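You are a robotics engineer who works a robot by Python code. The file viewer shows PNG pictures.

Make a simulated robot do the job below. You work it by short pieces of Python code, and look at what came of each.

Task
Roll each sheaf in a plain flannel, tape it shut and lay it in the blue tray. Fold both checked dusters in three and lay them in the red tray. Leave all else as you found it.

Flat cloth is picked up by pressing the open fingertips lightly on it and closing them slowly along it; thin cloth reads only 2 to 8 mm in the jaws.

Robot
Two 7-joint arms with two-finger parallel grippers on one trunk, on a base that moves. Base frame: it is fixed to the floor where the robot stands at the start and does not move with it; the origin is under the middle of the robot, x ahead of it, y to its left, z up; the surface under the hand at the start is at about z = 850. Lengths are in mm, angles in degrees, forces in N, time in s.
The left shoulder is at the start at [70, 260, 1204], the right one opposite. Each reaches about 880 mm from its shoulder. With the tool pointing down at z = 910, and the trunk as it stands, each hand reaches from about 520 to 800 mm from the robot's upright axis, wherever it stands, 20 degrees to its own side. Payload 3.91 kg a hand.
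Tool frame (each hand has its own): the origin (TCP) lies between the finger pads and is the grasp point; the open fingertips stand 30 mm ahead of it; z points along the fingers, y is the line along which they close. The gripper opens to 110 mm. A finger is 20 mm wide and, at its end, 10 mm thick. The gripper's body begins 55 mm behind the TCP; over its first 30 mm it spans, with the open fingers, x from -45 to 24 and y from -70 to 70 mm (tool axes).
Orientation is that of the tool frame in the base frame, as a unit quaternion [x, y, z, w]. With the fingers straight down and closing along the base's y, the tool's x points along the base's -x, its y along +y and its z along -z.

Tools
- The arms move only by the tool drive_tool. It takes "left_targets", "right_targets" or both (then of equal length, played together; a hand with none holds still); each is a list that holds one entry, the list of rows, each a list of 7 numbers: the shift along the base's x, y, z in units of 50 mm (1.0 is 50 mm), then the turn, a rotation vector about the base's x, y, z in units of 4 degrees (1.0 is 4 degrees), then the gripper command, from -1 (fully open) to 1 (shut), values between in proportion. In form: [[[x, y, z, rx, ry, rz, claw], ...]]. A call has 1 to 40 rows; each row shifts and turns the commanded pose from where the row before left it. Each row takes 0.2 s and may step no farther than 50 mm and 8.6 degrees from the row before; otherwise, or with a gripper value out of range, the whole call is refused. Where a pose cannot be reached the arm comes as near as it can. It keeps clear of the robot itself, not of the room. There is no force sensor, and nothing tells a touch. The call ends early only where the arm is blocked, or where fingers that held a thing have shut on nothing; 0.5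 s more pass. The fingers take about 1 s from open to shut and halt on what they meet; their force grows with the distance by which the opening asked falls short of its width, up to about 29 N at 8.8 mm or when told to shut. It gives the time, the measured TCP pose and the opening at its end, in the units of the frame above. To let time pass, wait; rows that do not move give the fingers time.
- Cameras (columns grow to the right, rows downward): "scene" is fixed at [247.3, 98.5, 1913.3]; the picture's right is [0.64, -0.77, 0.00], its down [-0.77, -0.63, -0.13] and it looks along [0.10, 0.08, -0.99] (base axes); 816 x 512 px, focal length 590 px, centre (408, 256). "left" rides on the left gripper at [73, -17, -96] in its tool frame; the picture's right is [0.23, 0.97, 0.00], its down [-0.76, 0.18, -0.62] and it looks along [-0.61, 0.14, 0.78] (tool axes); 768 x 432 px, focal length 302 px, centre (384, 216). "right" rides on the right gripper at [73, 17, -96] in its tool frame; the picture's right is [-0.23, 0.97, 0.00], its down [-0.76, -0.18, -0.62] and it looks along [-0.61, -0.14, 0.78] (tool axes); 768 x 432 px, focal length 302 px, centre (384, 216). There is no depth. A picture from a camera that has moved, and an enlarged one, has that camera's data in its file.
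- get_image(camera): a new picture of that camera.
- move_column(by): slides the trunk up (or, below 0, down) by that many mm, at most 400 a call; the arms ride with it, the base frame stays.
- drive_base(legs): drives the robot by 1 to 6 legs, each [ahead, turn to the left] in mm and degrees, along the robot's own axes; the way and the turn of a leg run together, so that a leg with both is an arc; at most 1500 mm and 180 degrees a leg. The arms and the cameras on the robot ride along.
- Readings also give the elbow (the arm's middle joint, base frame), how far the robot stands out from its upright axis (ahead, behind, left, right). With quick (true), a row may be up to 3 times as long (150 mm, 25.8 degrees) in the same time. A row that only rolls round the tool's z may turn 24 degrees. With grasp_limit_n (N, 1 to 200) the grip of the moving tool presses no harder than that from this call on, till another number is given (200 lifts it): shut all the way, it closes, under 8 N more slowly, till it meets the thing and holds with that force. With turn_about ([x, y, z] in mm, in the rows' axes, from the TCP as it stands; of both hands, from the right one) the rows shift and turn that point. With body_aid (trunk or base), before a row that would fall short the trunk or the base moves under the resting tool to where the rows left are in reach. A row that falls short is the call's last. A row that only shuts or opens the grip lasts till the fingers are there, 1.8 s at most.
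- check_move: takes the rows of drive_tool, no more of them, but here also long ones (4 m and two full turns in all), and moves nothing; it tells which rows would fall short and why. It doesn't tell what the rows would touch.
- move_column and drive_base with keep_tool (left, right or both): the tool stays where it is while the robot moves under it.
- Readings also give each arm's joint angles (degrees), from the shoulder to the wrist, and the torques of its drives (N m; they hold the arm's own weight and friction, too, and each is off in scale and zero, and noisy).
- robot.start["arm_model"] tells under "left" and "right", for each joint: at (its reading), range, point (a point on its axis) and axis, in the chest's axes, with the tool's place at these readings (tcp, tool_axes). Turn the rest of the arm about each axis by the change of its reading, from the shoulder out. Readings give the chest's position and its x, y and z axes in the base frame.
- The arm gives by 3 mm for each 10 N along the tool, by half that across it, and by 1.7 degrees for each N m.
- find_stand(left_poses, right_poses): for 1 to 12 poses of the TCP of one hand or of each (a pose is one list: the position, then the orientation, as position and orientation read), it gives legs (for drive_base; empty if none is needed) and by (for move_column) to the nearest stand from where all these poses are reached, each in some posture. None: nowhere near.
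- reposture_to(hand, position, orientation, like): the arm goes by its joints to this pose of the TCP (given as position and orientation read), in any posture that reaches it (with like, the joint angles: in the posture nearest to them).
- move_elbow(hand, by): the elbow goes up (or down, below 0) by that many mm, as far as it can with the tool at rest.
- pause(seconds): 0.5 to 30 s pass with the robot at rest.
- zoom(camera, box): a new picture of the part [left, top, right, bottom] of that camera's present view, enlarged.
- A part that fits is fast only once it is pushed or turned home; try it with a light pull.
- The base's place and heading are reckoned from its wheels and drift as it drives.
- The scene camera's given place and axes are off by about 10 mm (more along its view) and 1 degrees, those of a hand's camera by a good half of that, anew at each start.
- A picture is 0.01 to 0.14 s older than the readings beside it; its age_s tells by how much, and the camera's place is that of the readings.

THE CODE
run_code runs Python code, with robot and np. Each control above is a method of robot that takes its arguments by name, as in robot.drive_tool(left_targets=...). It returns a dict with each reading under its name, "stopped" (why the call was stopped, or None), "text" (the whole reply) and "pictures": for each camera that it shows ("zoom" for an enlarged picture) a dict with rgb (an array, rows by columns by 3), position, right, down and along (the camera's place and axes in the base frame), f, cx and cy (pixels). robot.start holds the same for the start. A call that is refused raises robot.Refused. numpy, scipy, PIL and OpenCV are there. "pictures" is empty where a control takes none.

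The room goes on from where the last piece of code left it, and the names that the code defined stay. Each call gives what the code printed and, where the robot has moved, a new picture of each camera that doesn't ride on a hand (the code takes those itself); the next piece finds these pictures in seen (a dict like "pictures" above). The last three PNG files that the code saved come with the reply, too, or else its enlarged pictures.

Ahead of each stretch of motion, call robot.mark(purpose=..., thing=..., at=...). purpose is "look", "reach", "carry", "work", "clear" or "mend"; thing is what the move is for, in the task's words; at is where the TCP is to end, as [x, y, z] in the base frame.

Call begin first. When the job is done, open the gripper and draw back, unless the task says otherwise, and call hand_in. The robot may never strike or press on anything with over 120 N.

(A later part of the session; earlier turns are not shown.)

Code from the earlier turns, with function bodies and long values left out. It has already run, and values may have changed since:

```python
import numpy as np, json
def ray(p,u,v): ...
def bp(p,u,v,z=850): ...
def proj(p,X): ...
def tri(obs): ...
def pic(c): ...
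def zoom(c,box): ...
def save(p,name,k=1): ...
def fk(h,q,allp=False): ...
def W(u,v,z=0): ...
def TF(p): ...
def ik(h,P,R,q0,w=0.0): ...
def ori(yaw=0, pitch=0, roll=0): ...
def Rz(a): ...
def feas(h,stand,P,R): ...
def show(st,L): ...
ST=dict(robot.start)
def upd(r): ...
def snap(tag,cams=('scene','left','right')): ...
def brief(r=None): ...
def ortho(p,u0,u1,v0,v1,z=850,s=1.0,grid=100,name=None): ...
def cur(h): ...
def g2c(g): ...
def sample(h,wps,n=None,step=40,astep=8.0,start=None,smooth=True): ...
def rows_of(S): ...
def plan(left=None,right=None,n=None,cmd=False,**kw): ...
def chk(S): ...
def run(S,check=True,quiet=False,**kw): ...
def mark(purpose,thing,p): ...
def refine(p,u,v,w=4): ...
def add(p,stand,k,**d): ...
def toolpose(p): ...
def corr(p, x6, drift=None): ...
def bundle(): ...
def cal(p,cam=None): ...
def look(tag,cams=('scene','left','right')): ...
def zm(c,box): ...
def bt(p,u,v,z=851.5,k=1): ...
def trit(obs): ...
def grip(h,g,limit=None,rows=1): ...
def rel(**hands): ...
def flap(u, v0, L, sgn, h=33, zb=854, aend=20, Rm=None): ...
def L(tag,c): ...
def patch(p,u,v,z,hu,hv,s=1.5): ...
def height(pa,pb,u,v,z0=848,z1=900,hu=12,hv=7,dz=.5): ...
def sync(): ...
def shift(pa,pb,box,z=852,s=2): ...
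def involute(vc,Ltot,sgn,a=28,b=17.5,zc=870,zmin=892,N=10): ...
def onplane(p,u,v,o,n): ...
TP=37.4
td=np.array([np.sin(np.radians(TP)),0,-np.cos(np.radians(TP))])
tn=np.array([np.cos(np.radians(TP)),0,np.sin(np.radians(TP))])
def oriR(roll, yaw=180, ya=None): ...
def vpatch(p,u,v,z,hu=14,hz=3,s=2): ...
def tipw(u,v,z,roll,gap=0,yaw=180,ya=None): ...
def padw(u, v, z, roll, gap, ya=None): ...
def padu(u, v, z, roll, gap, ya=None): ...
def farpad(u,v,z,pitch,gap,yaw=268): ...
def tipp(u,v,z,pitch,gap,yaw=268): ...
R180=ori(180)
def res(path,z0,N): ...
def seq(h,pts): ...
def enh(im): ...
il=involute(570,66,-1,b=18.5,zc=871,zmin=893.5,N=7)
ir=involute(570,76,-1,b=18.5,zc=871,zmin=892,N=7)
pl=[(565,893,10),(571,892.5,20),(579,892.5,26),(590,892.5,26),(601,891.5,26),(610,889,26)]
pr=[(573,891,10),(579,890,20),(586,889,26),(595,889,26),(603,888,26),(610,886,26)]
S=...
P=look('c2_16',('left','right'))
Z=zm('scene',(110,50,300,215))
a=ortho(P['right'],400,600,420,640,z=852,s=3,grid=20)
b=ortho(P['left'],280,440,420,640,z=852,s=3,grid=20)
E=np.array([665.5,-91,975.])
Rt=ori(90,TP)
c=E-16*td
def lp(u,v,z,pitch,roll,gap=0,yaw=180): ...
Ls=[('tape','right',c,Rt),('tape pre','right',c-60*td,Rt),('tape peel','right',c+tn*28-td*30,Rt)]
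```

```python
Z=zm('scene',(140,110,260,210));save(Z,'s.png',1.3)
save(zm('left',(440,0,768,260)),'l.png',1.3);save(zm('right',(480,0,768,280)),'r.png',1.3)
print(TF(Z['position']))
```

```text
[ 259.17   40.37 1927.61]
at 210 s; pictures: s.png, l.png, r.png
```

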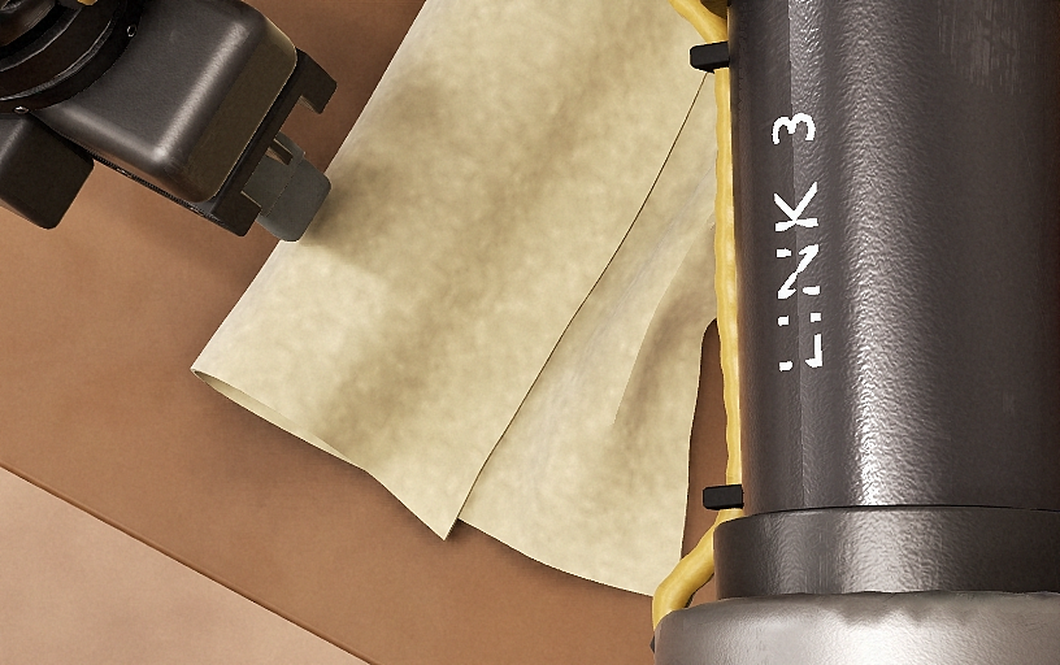

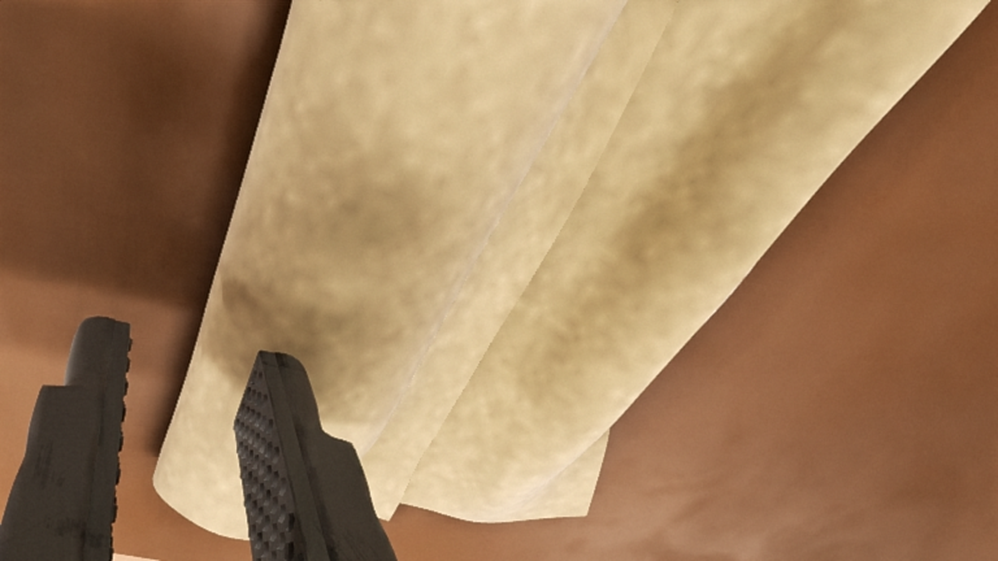

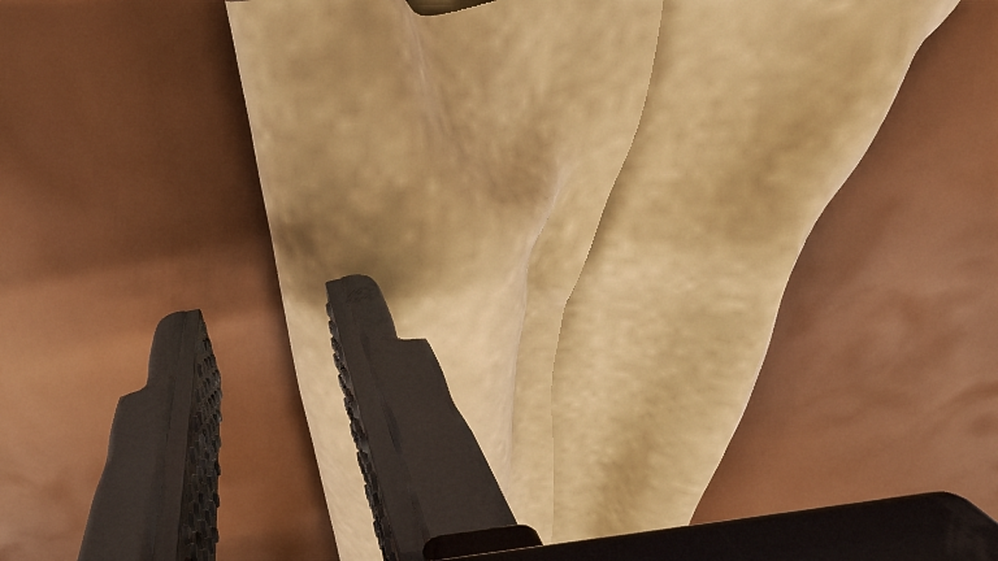

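```python
PP,PR=42,-20
def lpin(u,v,z,gap=0,pitch=None,roll=None):
    # pose of the shut left fingers that puts their lowest corner here
    R=ori(180,PP if pitch is None else pitch,PR if roll is None else roll)
    xs=R[:,0]*-np.sign(R[2,0]);ys=R[:,1]*-np.sign(R[2,1])
    return (np.array([u,v,z],float)-29*R[:,2]-9.5*xs-6*ys,R,gap)
mark('mend','cream flannel, fallen flap',(490,494,897))
S=plan(right=[((522,603,935),R180,28),((505,540,945),R180,34),((490,494,922),R180,36)],
       left=[((364,610,945),ori(180,8,-4),20),lpin(395,560,945,6,30,-14),lpin(395,505,940)],cmd=True,step=35)
print(len(S['left']),chk(S));run(S)
P=look('c2_17',('left','right'))
save(P['left'],'l.png',1.5);save(P['right'],'r.png',1.5)
Z=zm('scene',(110,50,300,215));a=ortho(Z,280,600,440,660,z=870,s=3,grid=20,name='s.png')
```

```text
7 every row is in reach
left rows 6 at [383.2 509.3 968.9] err [0.6 0.4 0.6] [-0.   0.2  0.1] gap 0.0 q [ 106  -10 -111  134  -67  -50   36]
right rows 6 at [490.4 494.4 922.3] err [0.4 0.4 0.3] [-0.  -0.2 -0. ] gap 37.0 q [ 103   17 -113  111  -68    5   27]
at 212 s; pictures: scene, l.png, r.png, s.png
```

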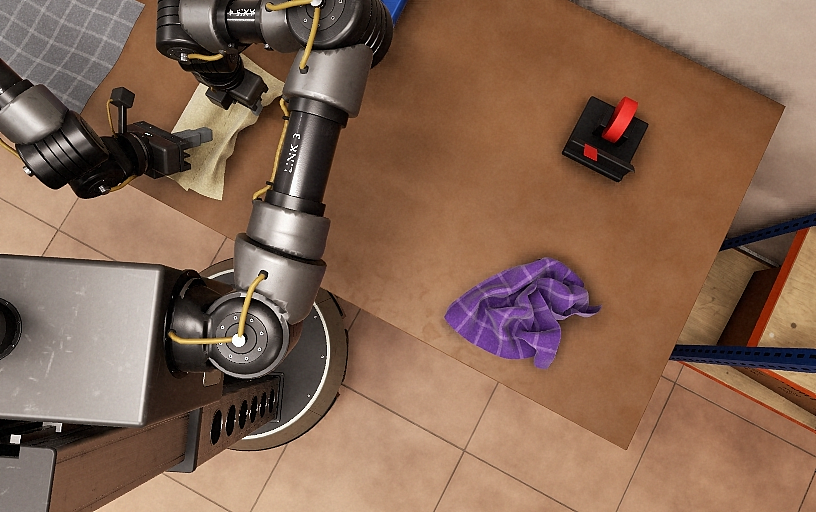

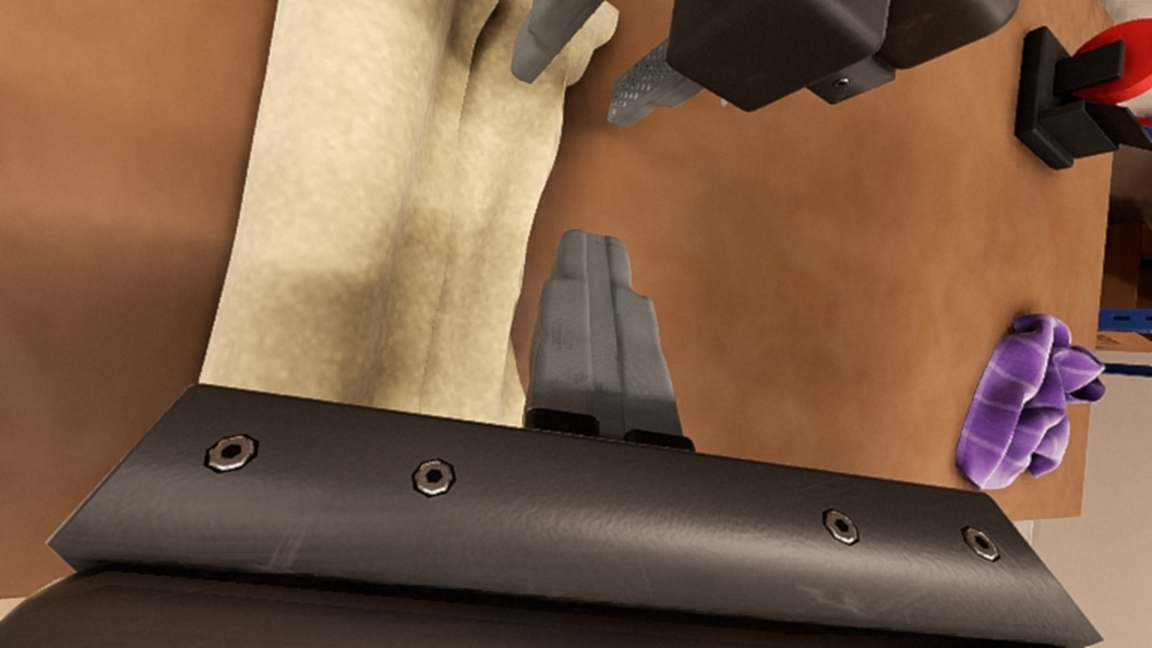

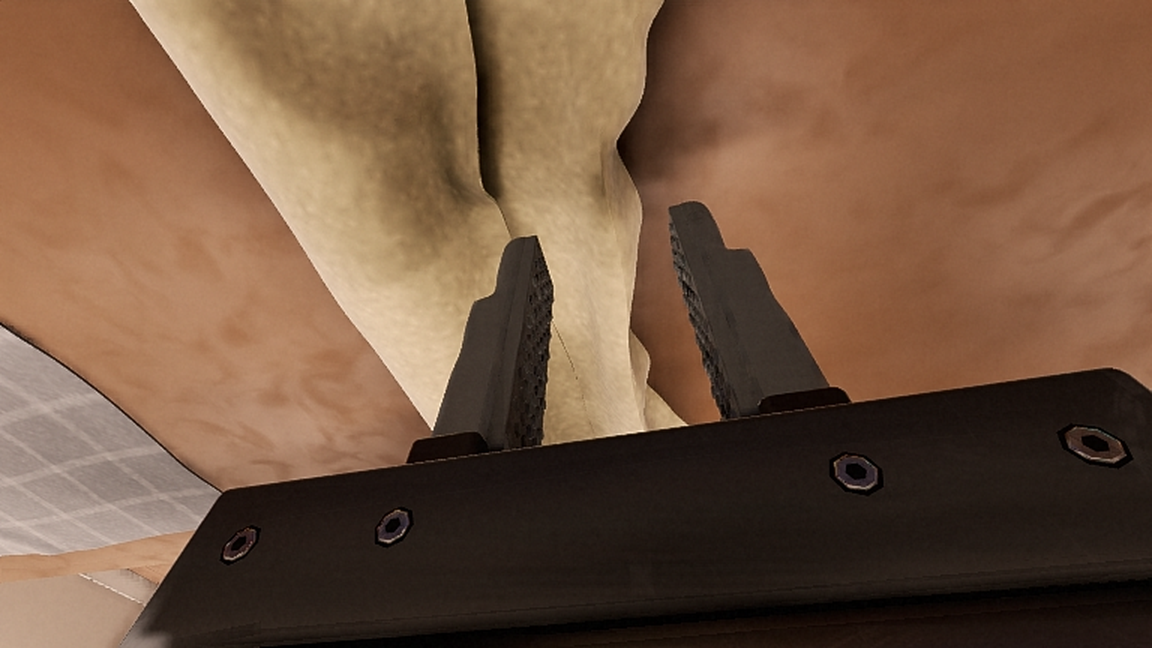

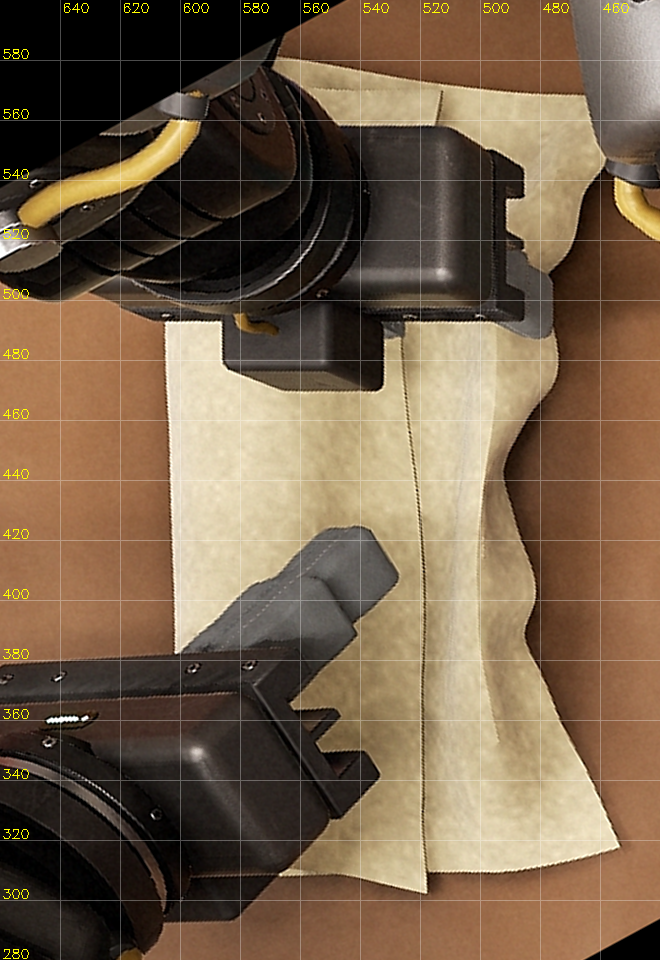

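```python
S=plan(right=[((490,493,891),R180,36)],n=2,cmd=True);run(S)
r=rel(right=[(0,0,0,g) for g in(24,12,0)])
assert ST['right_finger_gap']>1
ir=involute(571,76,-1,b=18.5,zc=871,zmin=893,N=7);print(ir.round(0))
pr=[(498,873),(506,887),(519,898),(535,904),(551,904),(564,899),(572,893)]
S={'right':seq('right',[((490,v,z+30),R180,0) for v,z in pr])}
mark('work','cream flannel over the orange sheaf',(490,572,923))
run(S)
P=look('c2_18',('left','right'))
save(P['left'],'l.png',1.5);save(P['right'],'r.png',1.5)
Z=zm('scene',(110,50,300,215));a=ortho(Z,280,600,440,660,z=885,s=3,grid=20,name='s.png')
```

```text
right rows 2 at [490.7 492.7 891.2] err [ 0.7 -0.3  0.2] [-0.1 -0.2 -0. ] gap 37.0 q [  99   17 -114  109  -67    1   26]
right [490.2 492.7 890.8] gap 2.4 tq [21.28, 0.6, 7.39, -0.79, -0.1, 0.0, -0.06]
[[495. 853.]
 [497. 870.]
 [503. 885.]
 [514. 899.]
 [528. 907.]
 [545. 910.]
 [561. 905.]
 [572. 893.]]
right rows 7 at [490.  571.6 923.4] err [-0.  -0.4  0.4] [-0.1 -0.2 -0. ] gap 2.4 q [ 102    6 -112   96  -68   10   24]
at 217 s; pictures: scene, l.png, r.png, s.png
```

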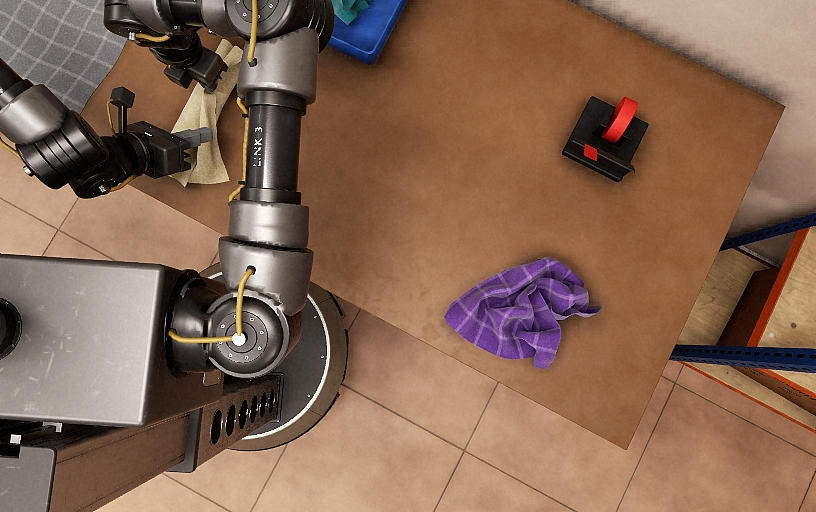

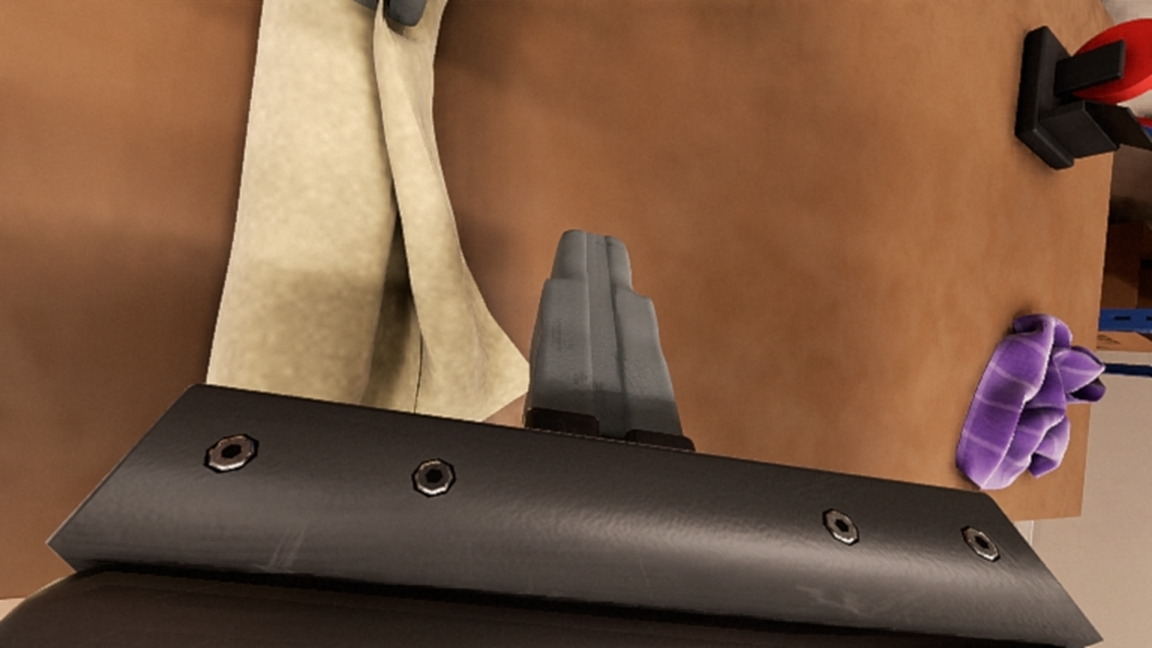

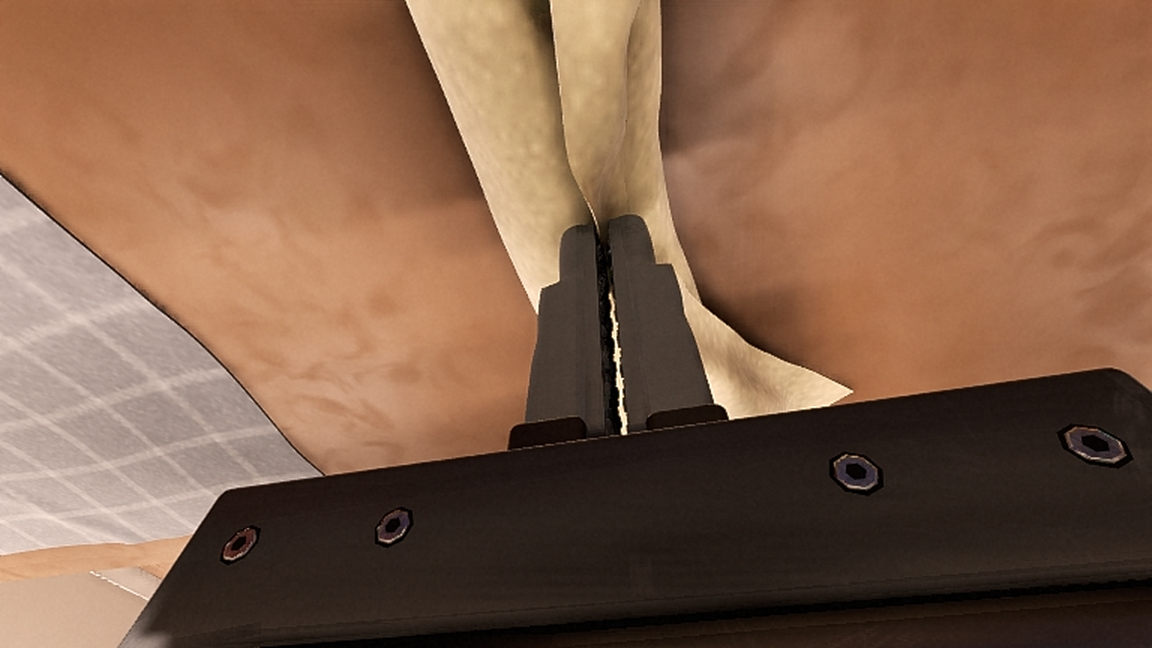

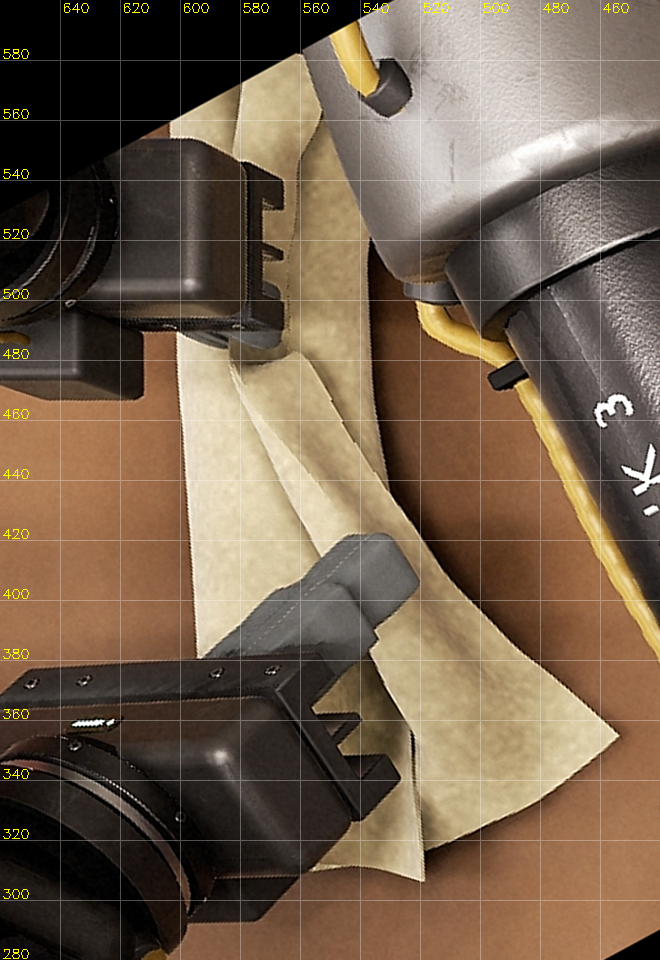

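```python
a=ortho(Z,330,520,450,620,z=885,s=3.5,grid=20);b=ortho(P['left'],330,520,450,620,z=885,s=3.5,grid=20)
save(np.hstack([a,b]),'o.png');print(TF(P['left']['position']),TF(P['right']['position']))
c=ortho(P['right'],330,520,450,620,z=885,s=3.5,grid=20,name='o2.png')
```

```text
[ 373.97  567.69 1072.83] [ 560.38  564.6  1015.23]
at 217 s; pictures: o.png, o2.png
```

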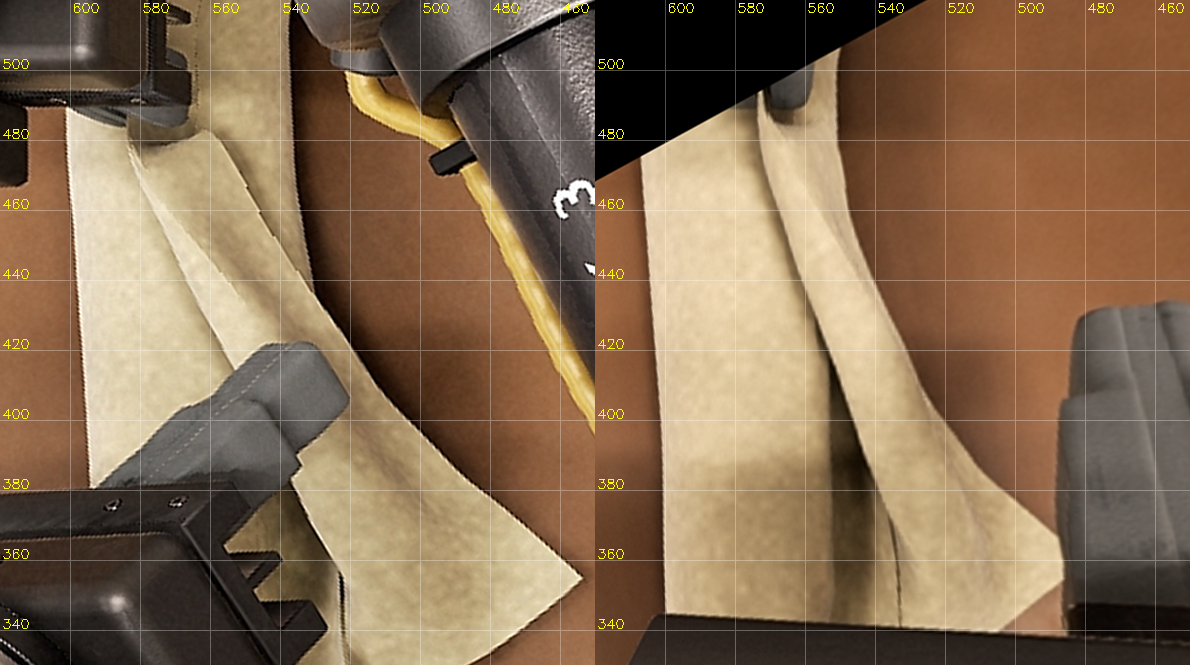

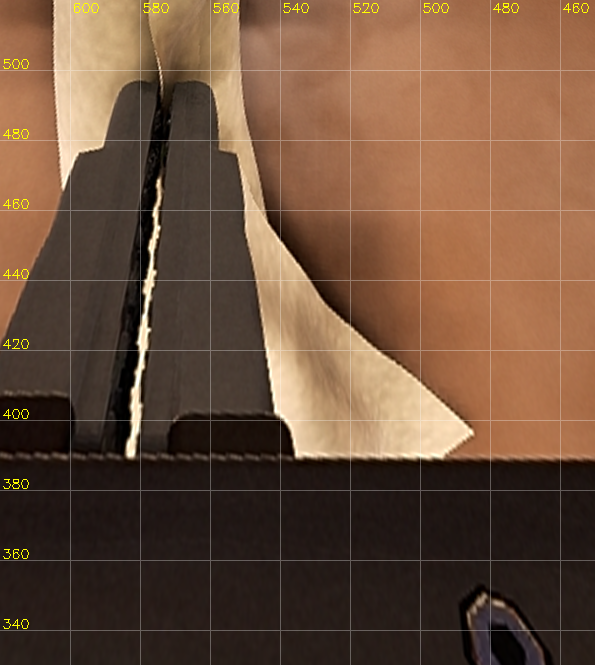

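```python
Ls=[]
for yaw,pitch,roll in[(180,40,0),(180,40,15),(180,40,30),(180,55,10),(180,55,30),(180,65,0),(200,50,0),(160,50,0)]:
    for v,z in((520,862),(585,895)):
        p,R,_=lp(430,v,z,pitch,roll,0,yaw);Ls.append((f'{yaw},{pitch},{roll},{v}','left',p,R))
show((7,416,24.9,1203),Ls)
save(zm('left',(220,0,420,180)),'l.png',1.3);save(zm('right',(260,0,520,200)),'r.png',1.3)
```

```text
stand (7, 416, 24.9, 1203)
  180,40,0,520     l  14 [  21   -3  -54  119  -29 -101 -121] [117 702 858]
  180,40,0,585     l  11 [ 101   -8 -118  126  -73  -46   20] [ 327  765 1258]
  180,40,15,520    l   4 [  34   -2  -72  115  -20 -111 -119] [177 732 895]
  180,40,15,585    l   0 [ 106  -23 -124  122  -80  -36   29] [ 332  665 1281]
  180,40,30,520    l --
  180,40,30,585    l --
  180,55,10,520    l  14 [  49    4  -91  119  -28 -101  -85] [222 799 954]
  180,55,10,585    l  16 [ 45  14 -80 128 -24 -99 -99] [180 851 944]
  180,55,30,520    l   2 [  51   -2  -98  113  -24 -113  -99] [243 763 962]
  180,55,30,585    l   0 [ -3 -23 -57 121  82 -37  83] [ 34 526 864]
  180,65,0,520     l  15 [  60    2 -103  119  -53 -100  -38] [ 263  801 1006]
  180,65,0,585     l  15 [ 61  13 -96 129 -55 -96 -42] [ 235  869 1019]
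  200,50,0,520     l  21 [ 44   8 -86 121 -12 -94 -80] [193 814 933]
  200,50,0,585     l  15 [  32   13  -66  129   -9  -94 -103] [126 825 893]
  160,50,0,520     l  20 [  35    5  -71  121  -37  -95 -111] [164 783 899]
  160,50,0,585     l  15 [  17    1  -40  129  -45  -94 -138] [ 85 724 847]
at 217 s; pictures: l.png, r.png
```

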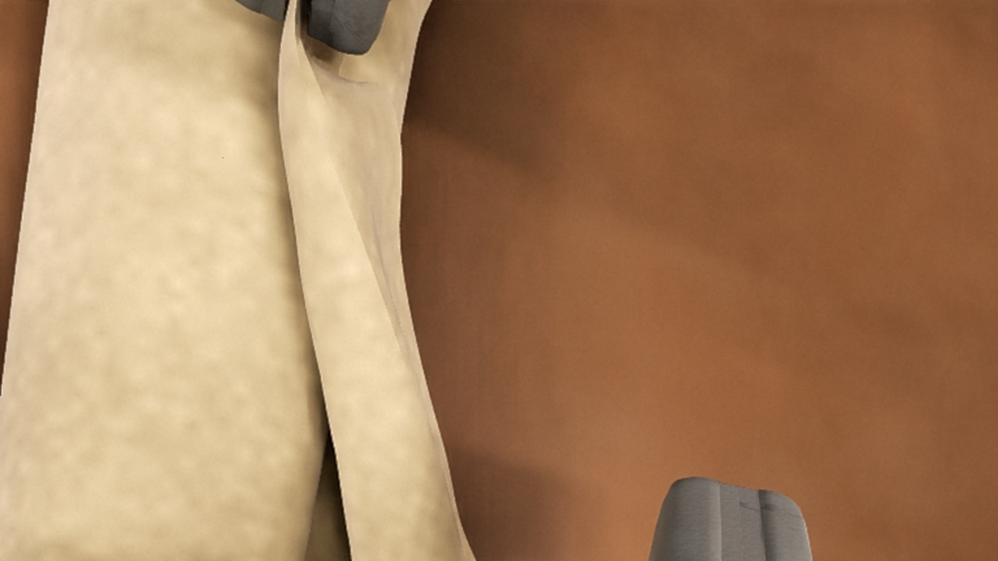

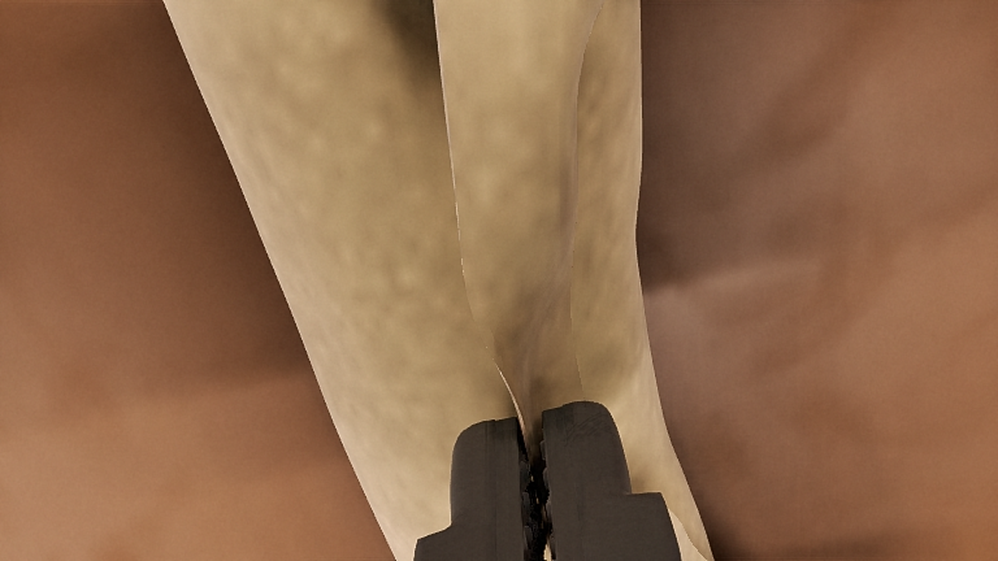

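```python
mark('mend','cream flannel, near end of the flap',(372,500,900))
S=plan(right=[((490,556,932),R180,0),((490,530,930),R180,0),((490,508,916),R180,0)],left=[lp(378,500,915,28,-10,38)],cmd=True,n=4)
print(chk(S));run(S)
P=look('c2_19',('left','right'))
Z=zm('scene',(110,50,300,215))
a=ortho(Z,290,520,440,620,z=875,s=3.2,grid=20);b=ortho(P['left'],290,520,440,620,z=875,s=3.2,grid=20)
save(np.hstack([a,b]),'o.png');save(P['left'],'l.png',1.5);print(TF(P['left']['position']))
```

```text
every row is in reach
left rows 4 at [364.3 505.  941.4] err [0.4 0.4 0.3] [-0.2  0.   0.2] gap 37.9 q [ 105  -12 -109  129  -66  -31   26]
right rows 4 at [489.9 508.1 916.3] err [-0.1  0.1  0.3] [-0.2  0.3 -0. ] gap 2.2 q [ 102   15 -112  108  -68    5   26]
[ 383.13  545.02 1052.68]
at 218 s; pictures: scene, o.png, l.png
```

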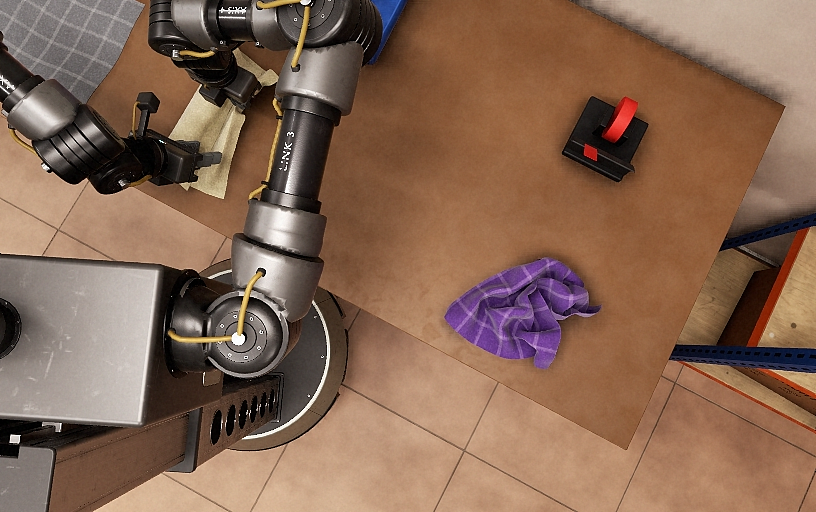

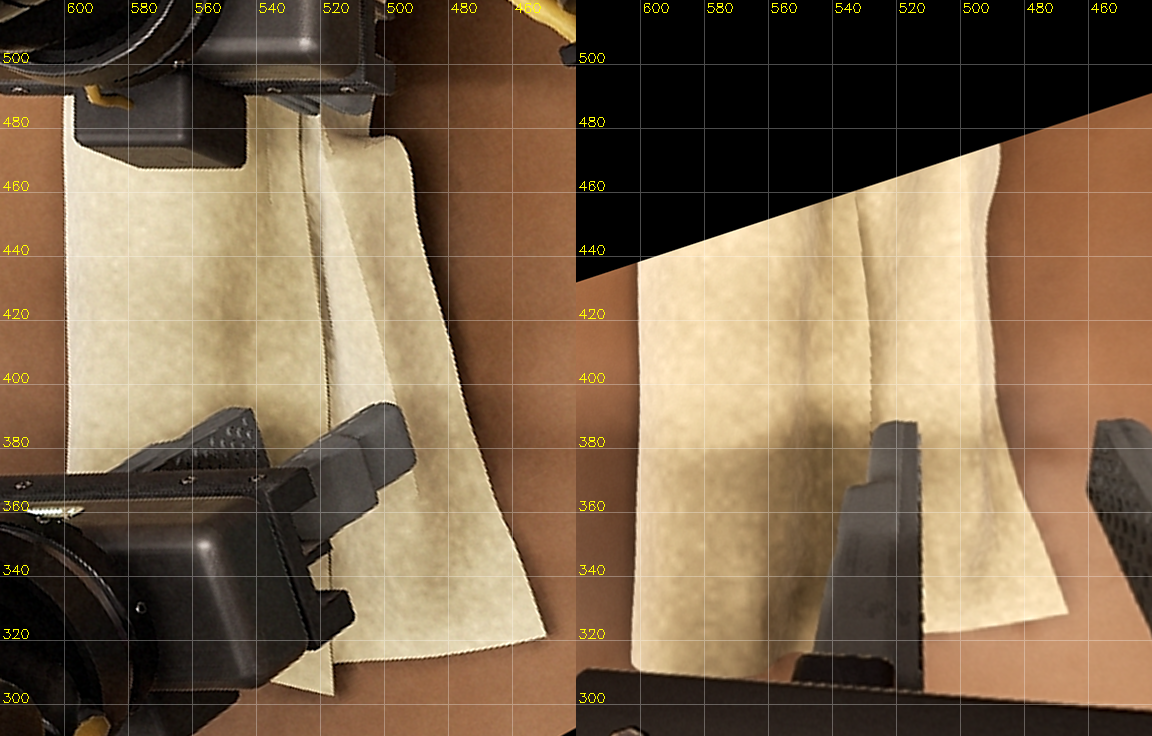

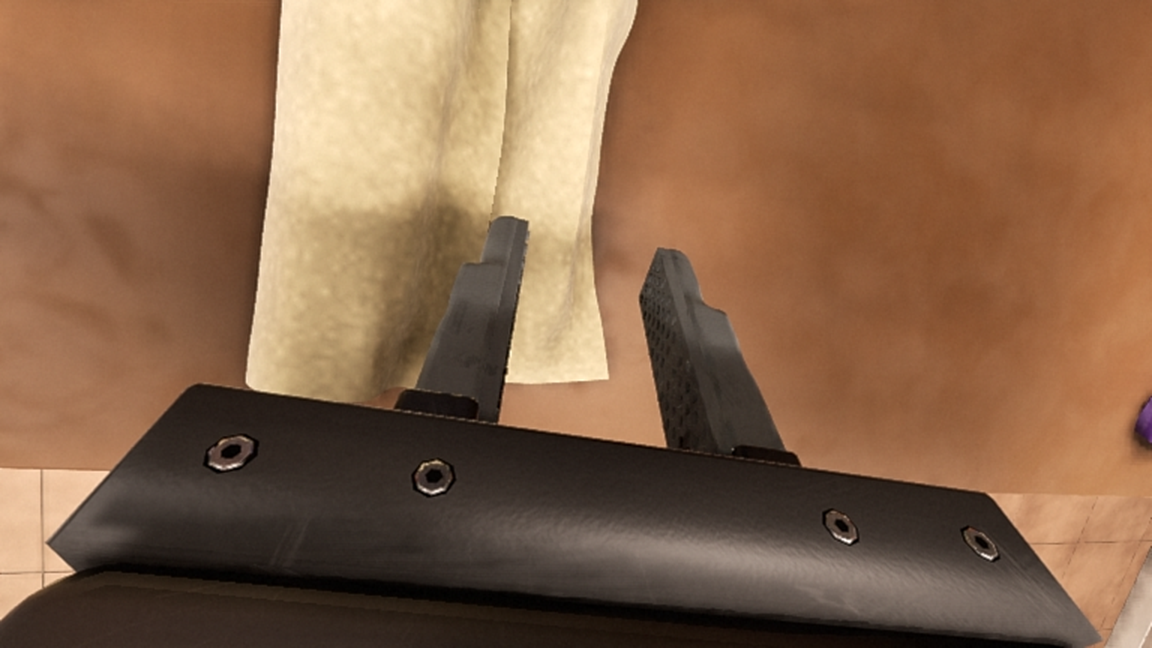

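```python
S=plan(left=[lp(380,495,885,28,-10,38),lp(380,493.5,864.5,28,-10,36)],cmd=True,n=3);run(S)
r=rel(left=[(0,0,0,g) for g in(24,12,0)])
assert ST['left_finger_gap']>1
pl=[(498,878),(508,892),(522,902),(538,907),(553,906),(564,902),(572,897)]
pr=[(509,888),(514,894),(524,900),(538,904),(553,904),(565,899),(573,893)]
S={'left':seq('left',[lp(380,v,z,28,-10,0) for v,z in pl]),'right':seq('right',[((490,v,z+30),R180,0) for v,z in pr])}
mark('work','cream flannel over the orange sheaf',(435,573,923))
run(S)
P=look('c2_20',('left','right'))
save(P['left'],'l.png',1.5);save(P['right'],'r.png',1.5)
Z=zm('scene',(110,50,300,215));a=ortho(Z,280,600,480,660,z=890,s=3,grid=20);b=ortho(P['left'],280,600,480,660,z=890,s=3,grid=20);save(np.hstack([a,b]),'o.png')
```

```text
left rows 3 at [366.6 498.  890.8] err [ 0.7 -0.1  0.2] [-0.2  0.2  0.2] gap 35.0 q [  98  -14 -115  124  -64  -37   22]
left [366.  498.6 890.7] gap 1.9 tq [12.14, 1.61, 7.17, 0.02, -0.01, -0.84, -0.1]
left rows 7 at [366.3 577.  923.2] err [0.4 0.4 0.1] [-0.3  0.1  0.3] gap 1.9 q [ 101    2 -113  132  -62  -36   14]
right rows 7 at [489.7 572.6 923.5] err [-0.3 -0.4  0.5] [-0.  -0.1  0.1] gap 2.4 q [ 102    6 -112   96  -68   10   25]
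at 223 s; pictures: scene, l.png, r.png, o.png
```

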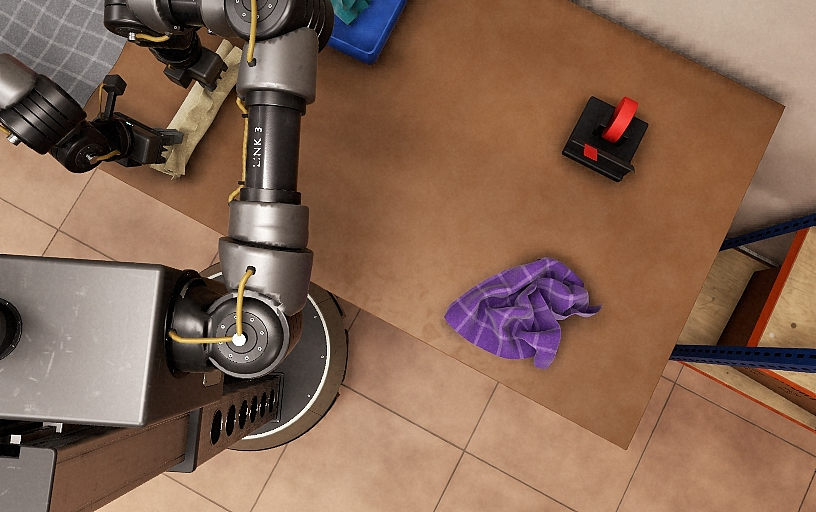

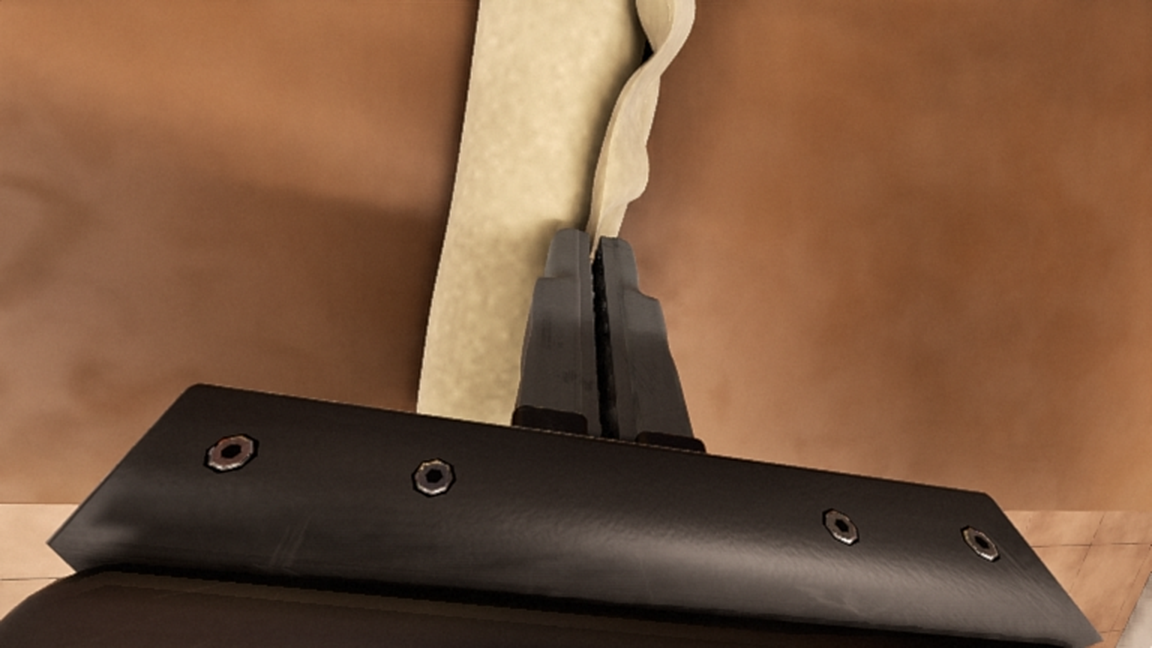

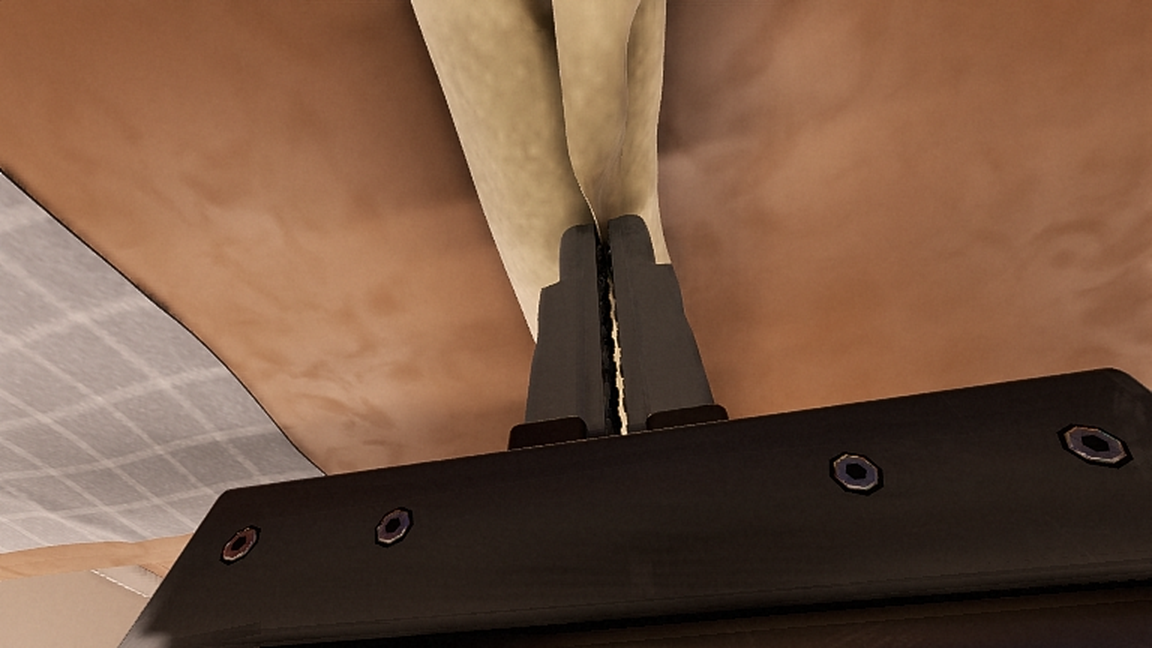

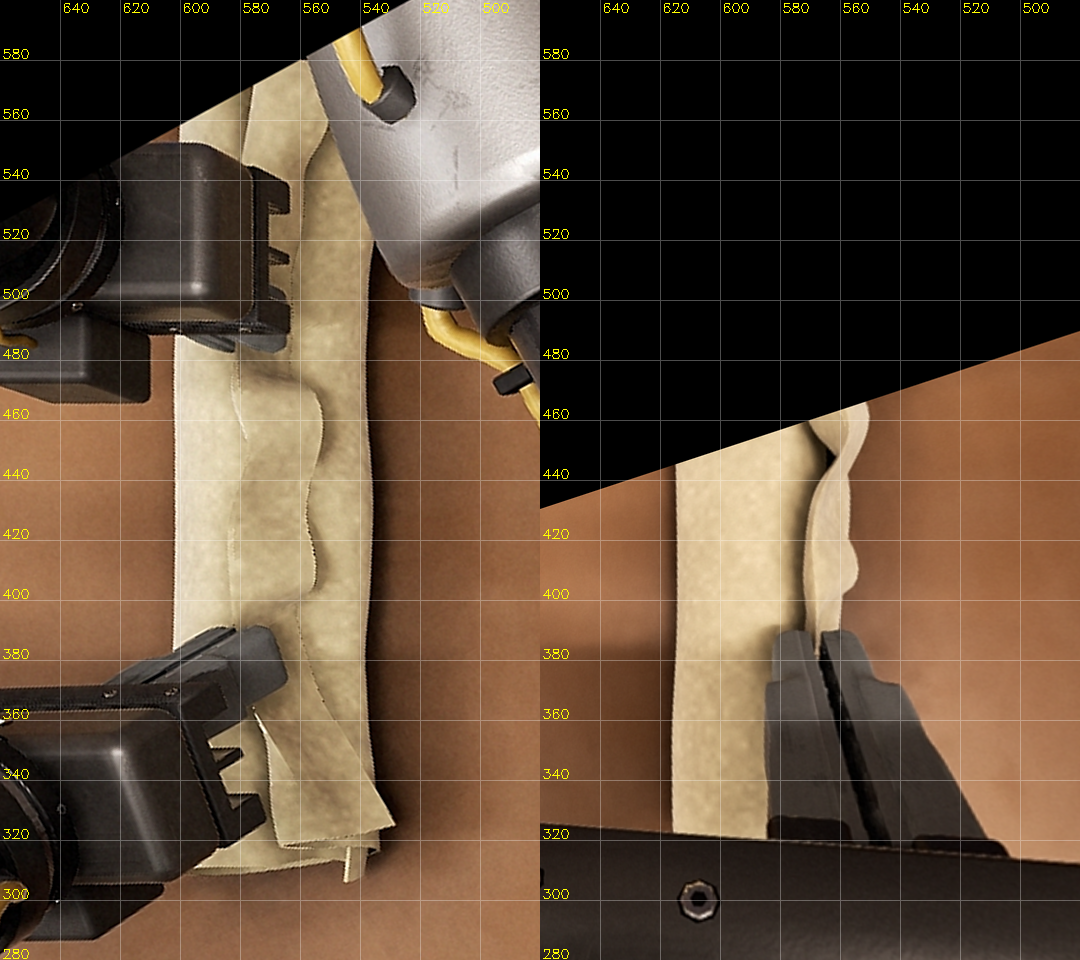

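```python
YA=0
mark('work','cream flannel, hem smoothed down',(458,508,912))
pts=[tipw(490,573,894,0,14),tipw(490,573,904,2,18),tipw(487,567,918,7,18),tipw(478,545,920,13,8),tipw(466,524,906,19,0),tipw(458,520,886,25,0)]
S={'right':seq('right',pts)};run(S)
P=look('c2_21',('left','right'))
save(P['left'],'l.png',1.5);save(P['right'],'r.png',1.5)
Z=zm('scene',(110,30,300,215));a=ortho(Z,280,600,480,660,z=890,s=3,grid=20);b=ortho(P['left'],280,600,480,660,z=890,s=3,grid=20);c=ortho(P['right'],280,600,480,660,z=890,s=3,grid=20);save(np.hstack([a,b,c]),'o.png')
print(TF(P['left']['position']),TF(P['right']['position']))
```

```text
right rows 6 at [458.1 506.7 913.2] err [ 0.1 -0.6  0. ] [-0.  -0.1 -0.1] gap 0.0 q [  94   31 -108  126  -52  -17   23]
[ 384.97  617.3  1034.58] [528.1  461.64 993.38]
at 225 s; pictures: scene, l.png, r.png, o.png
```

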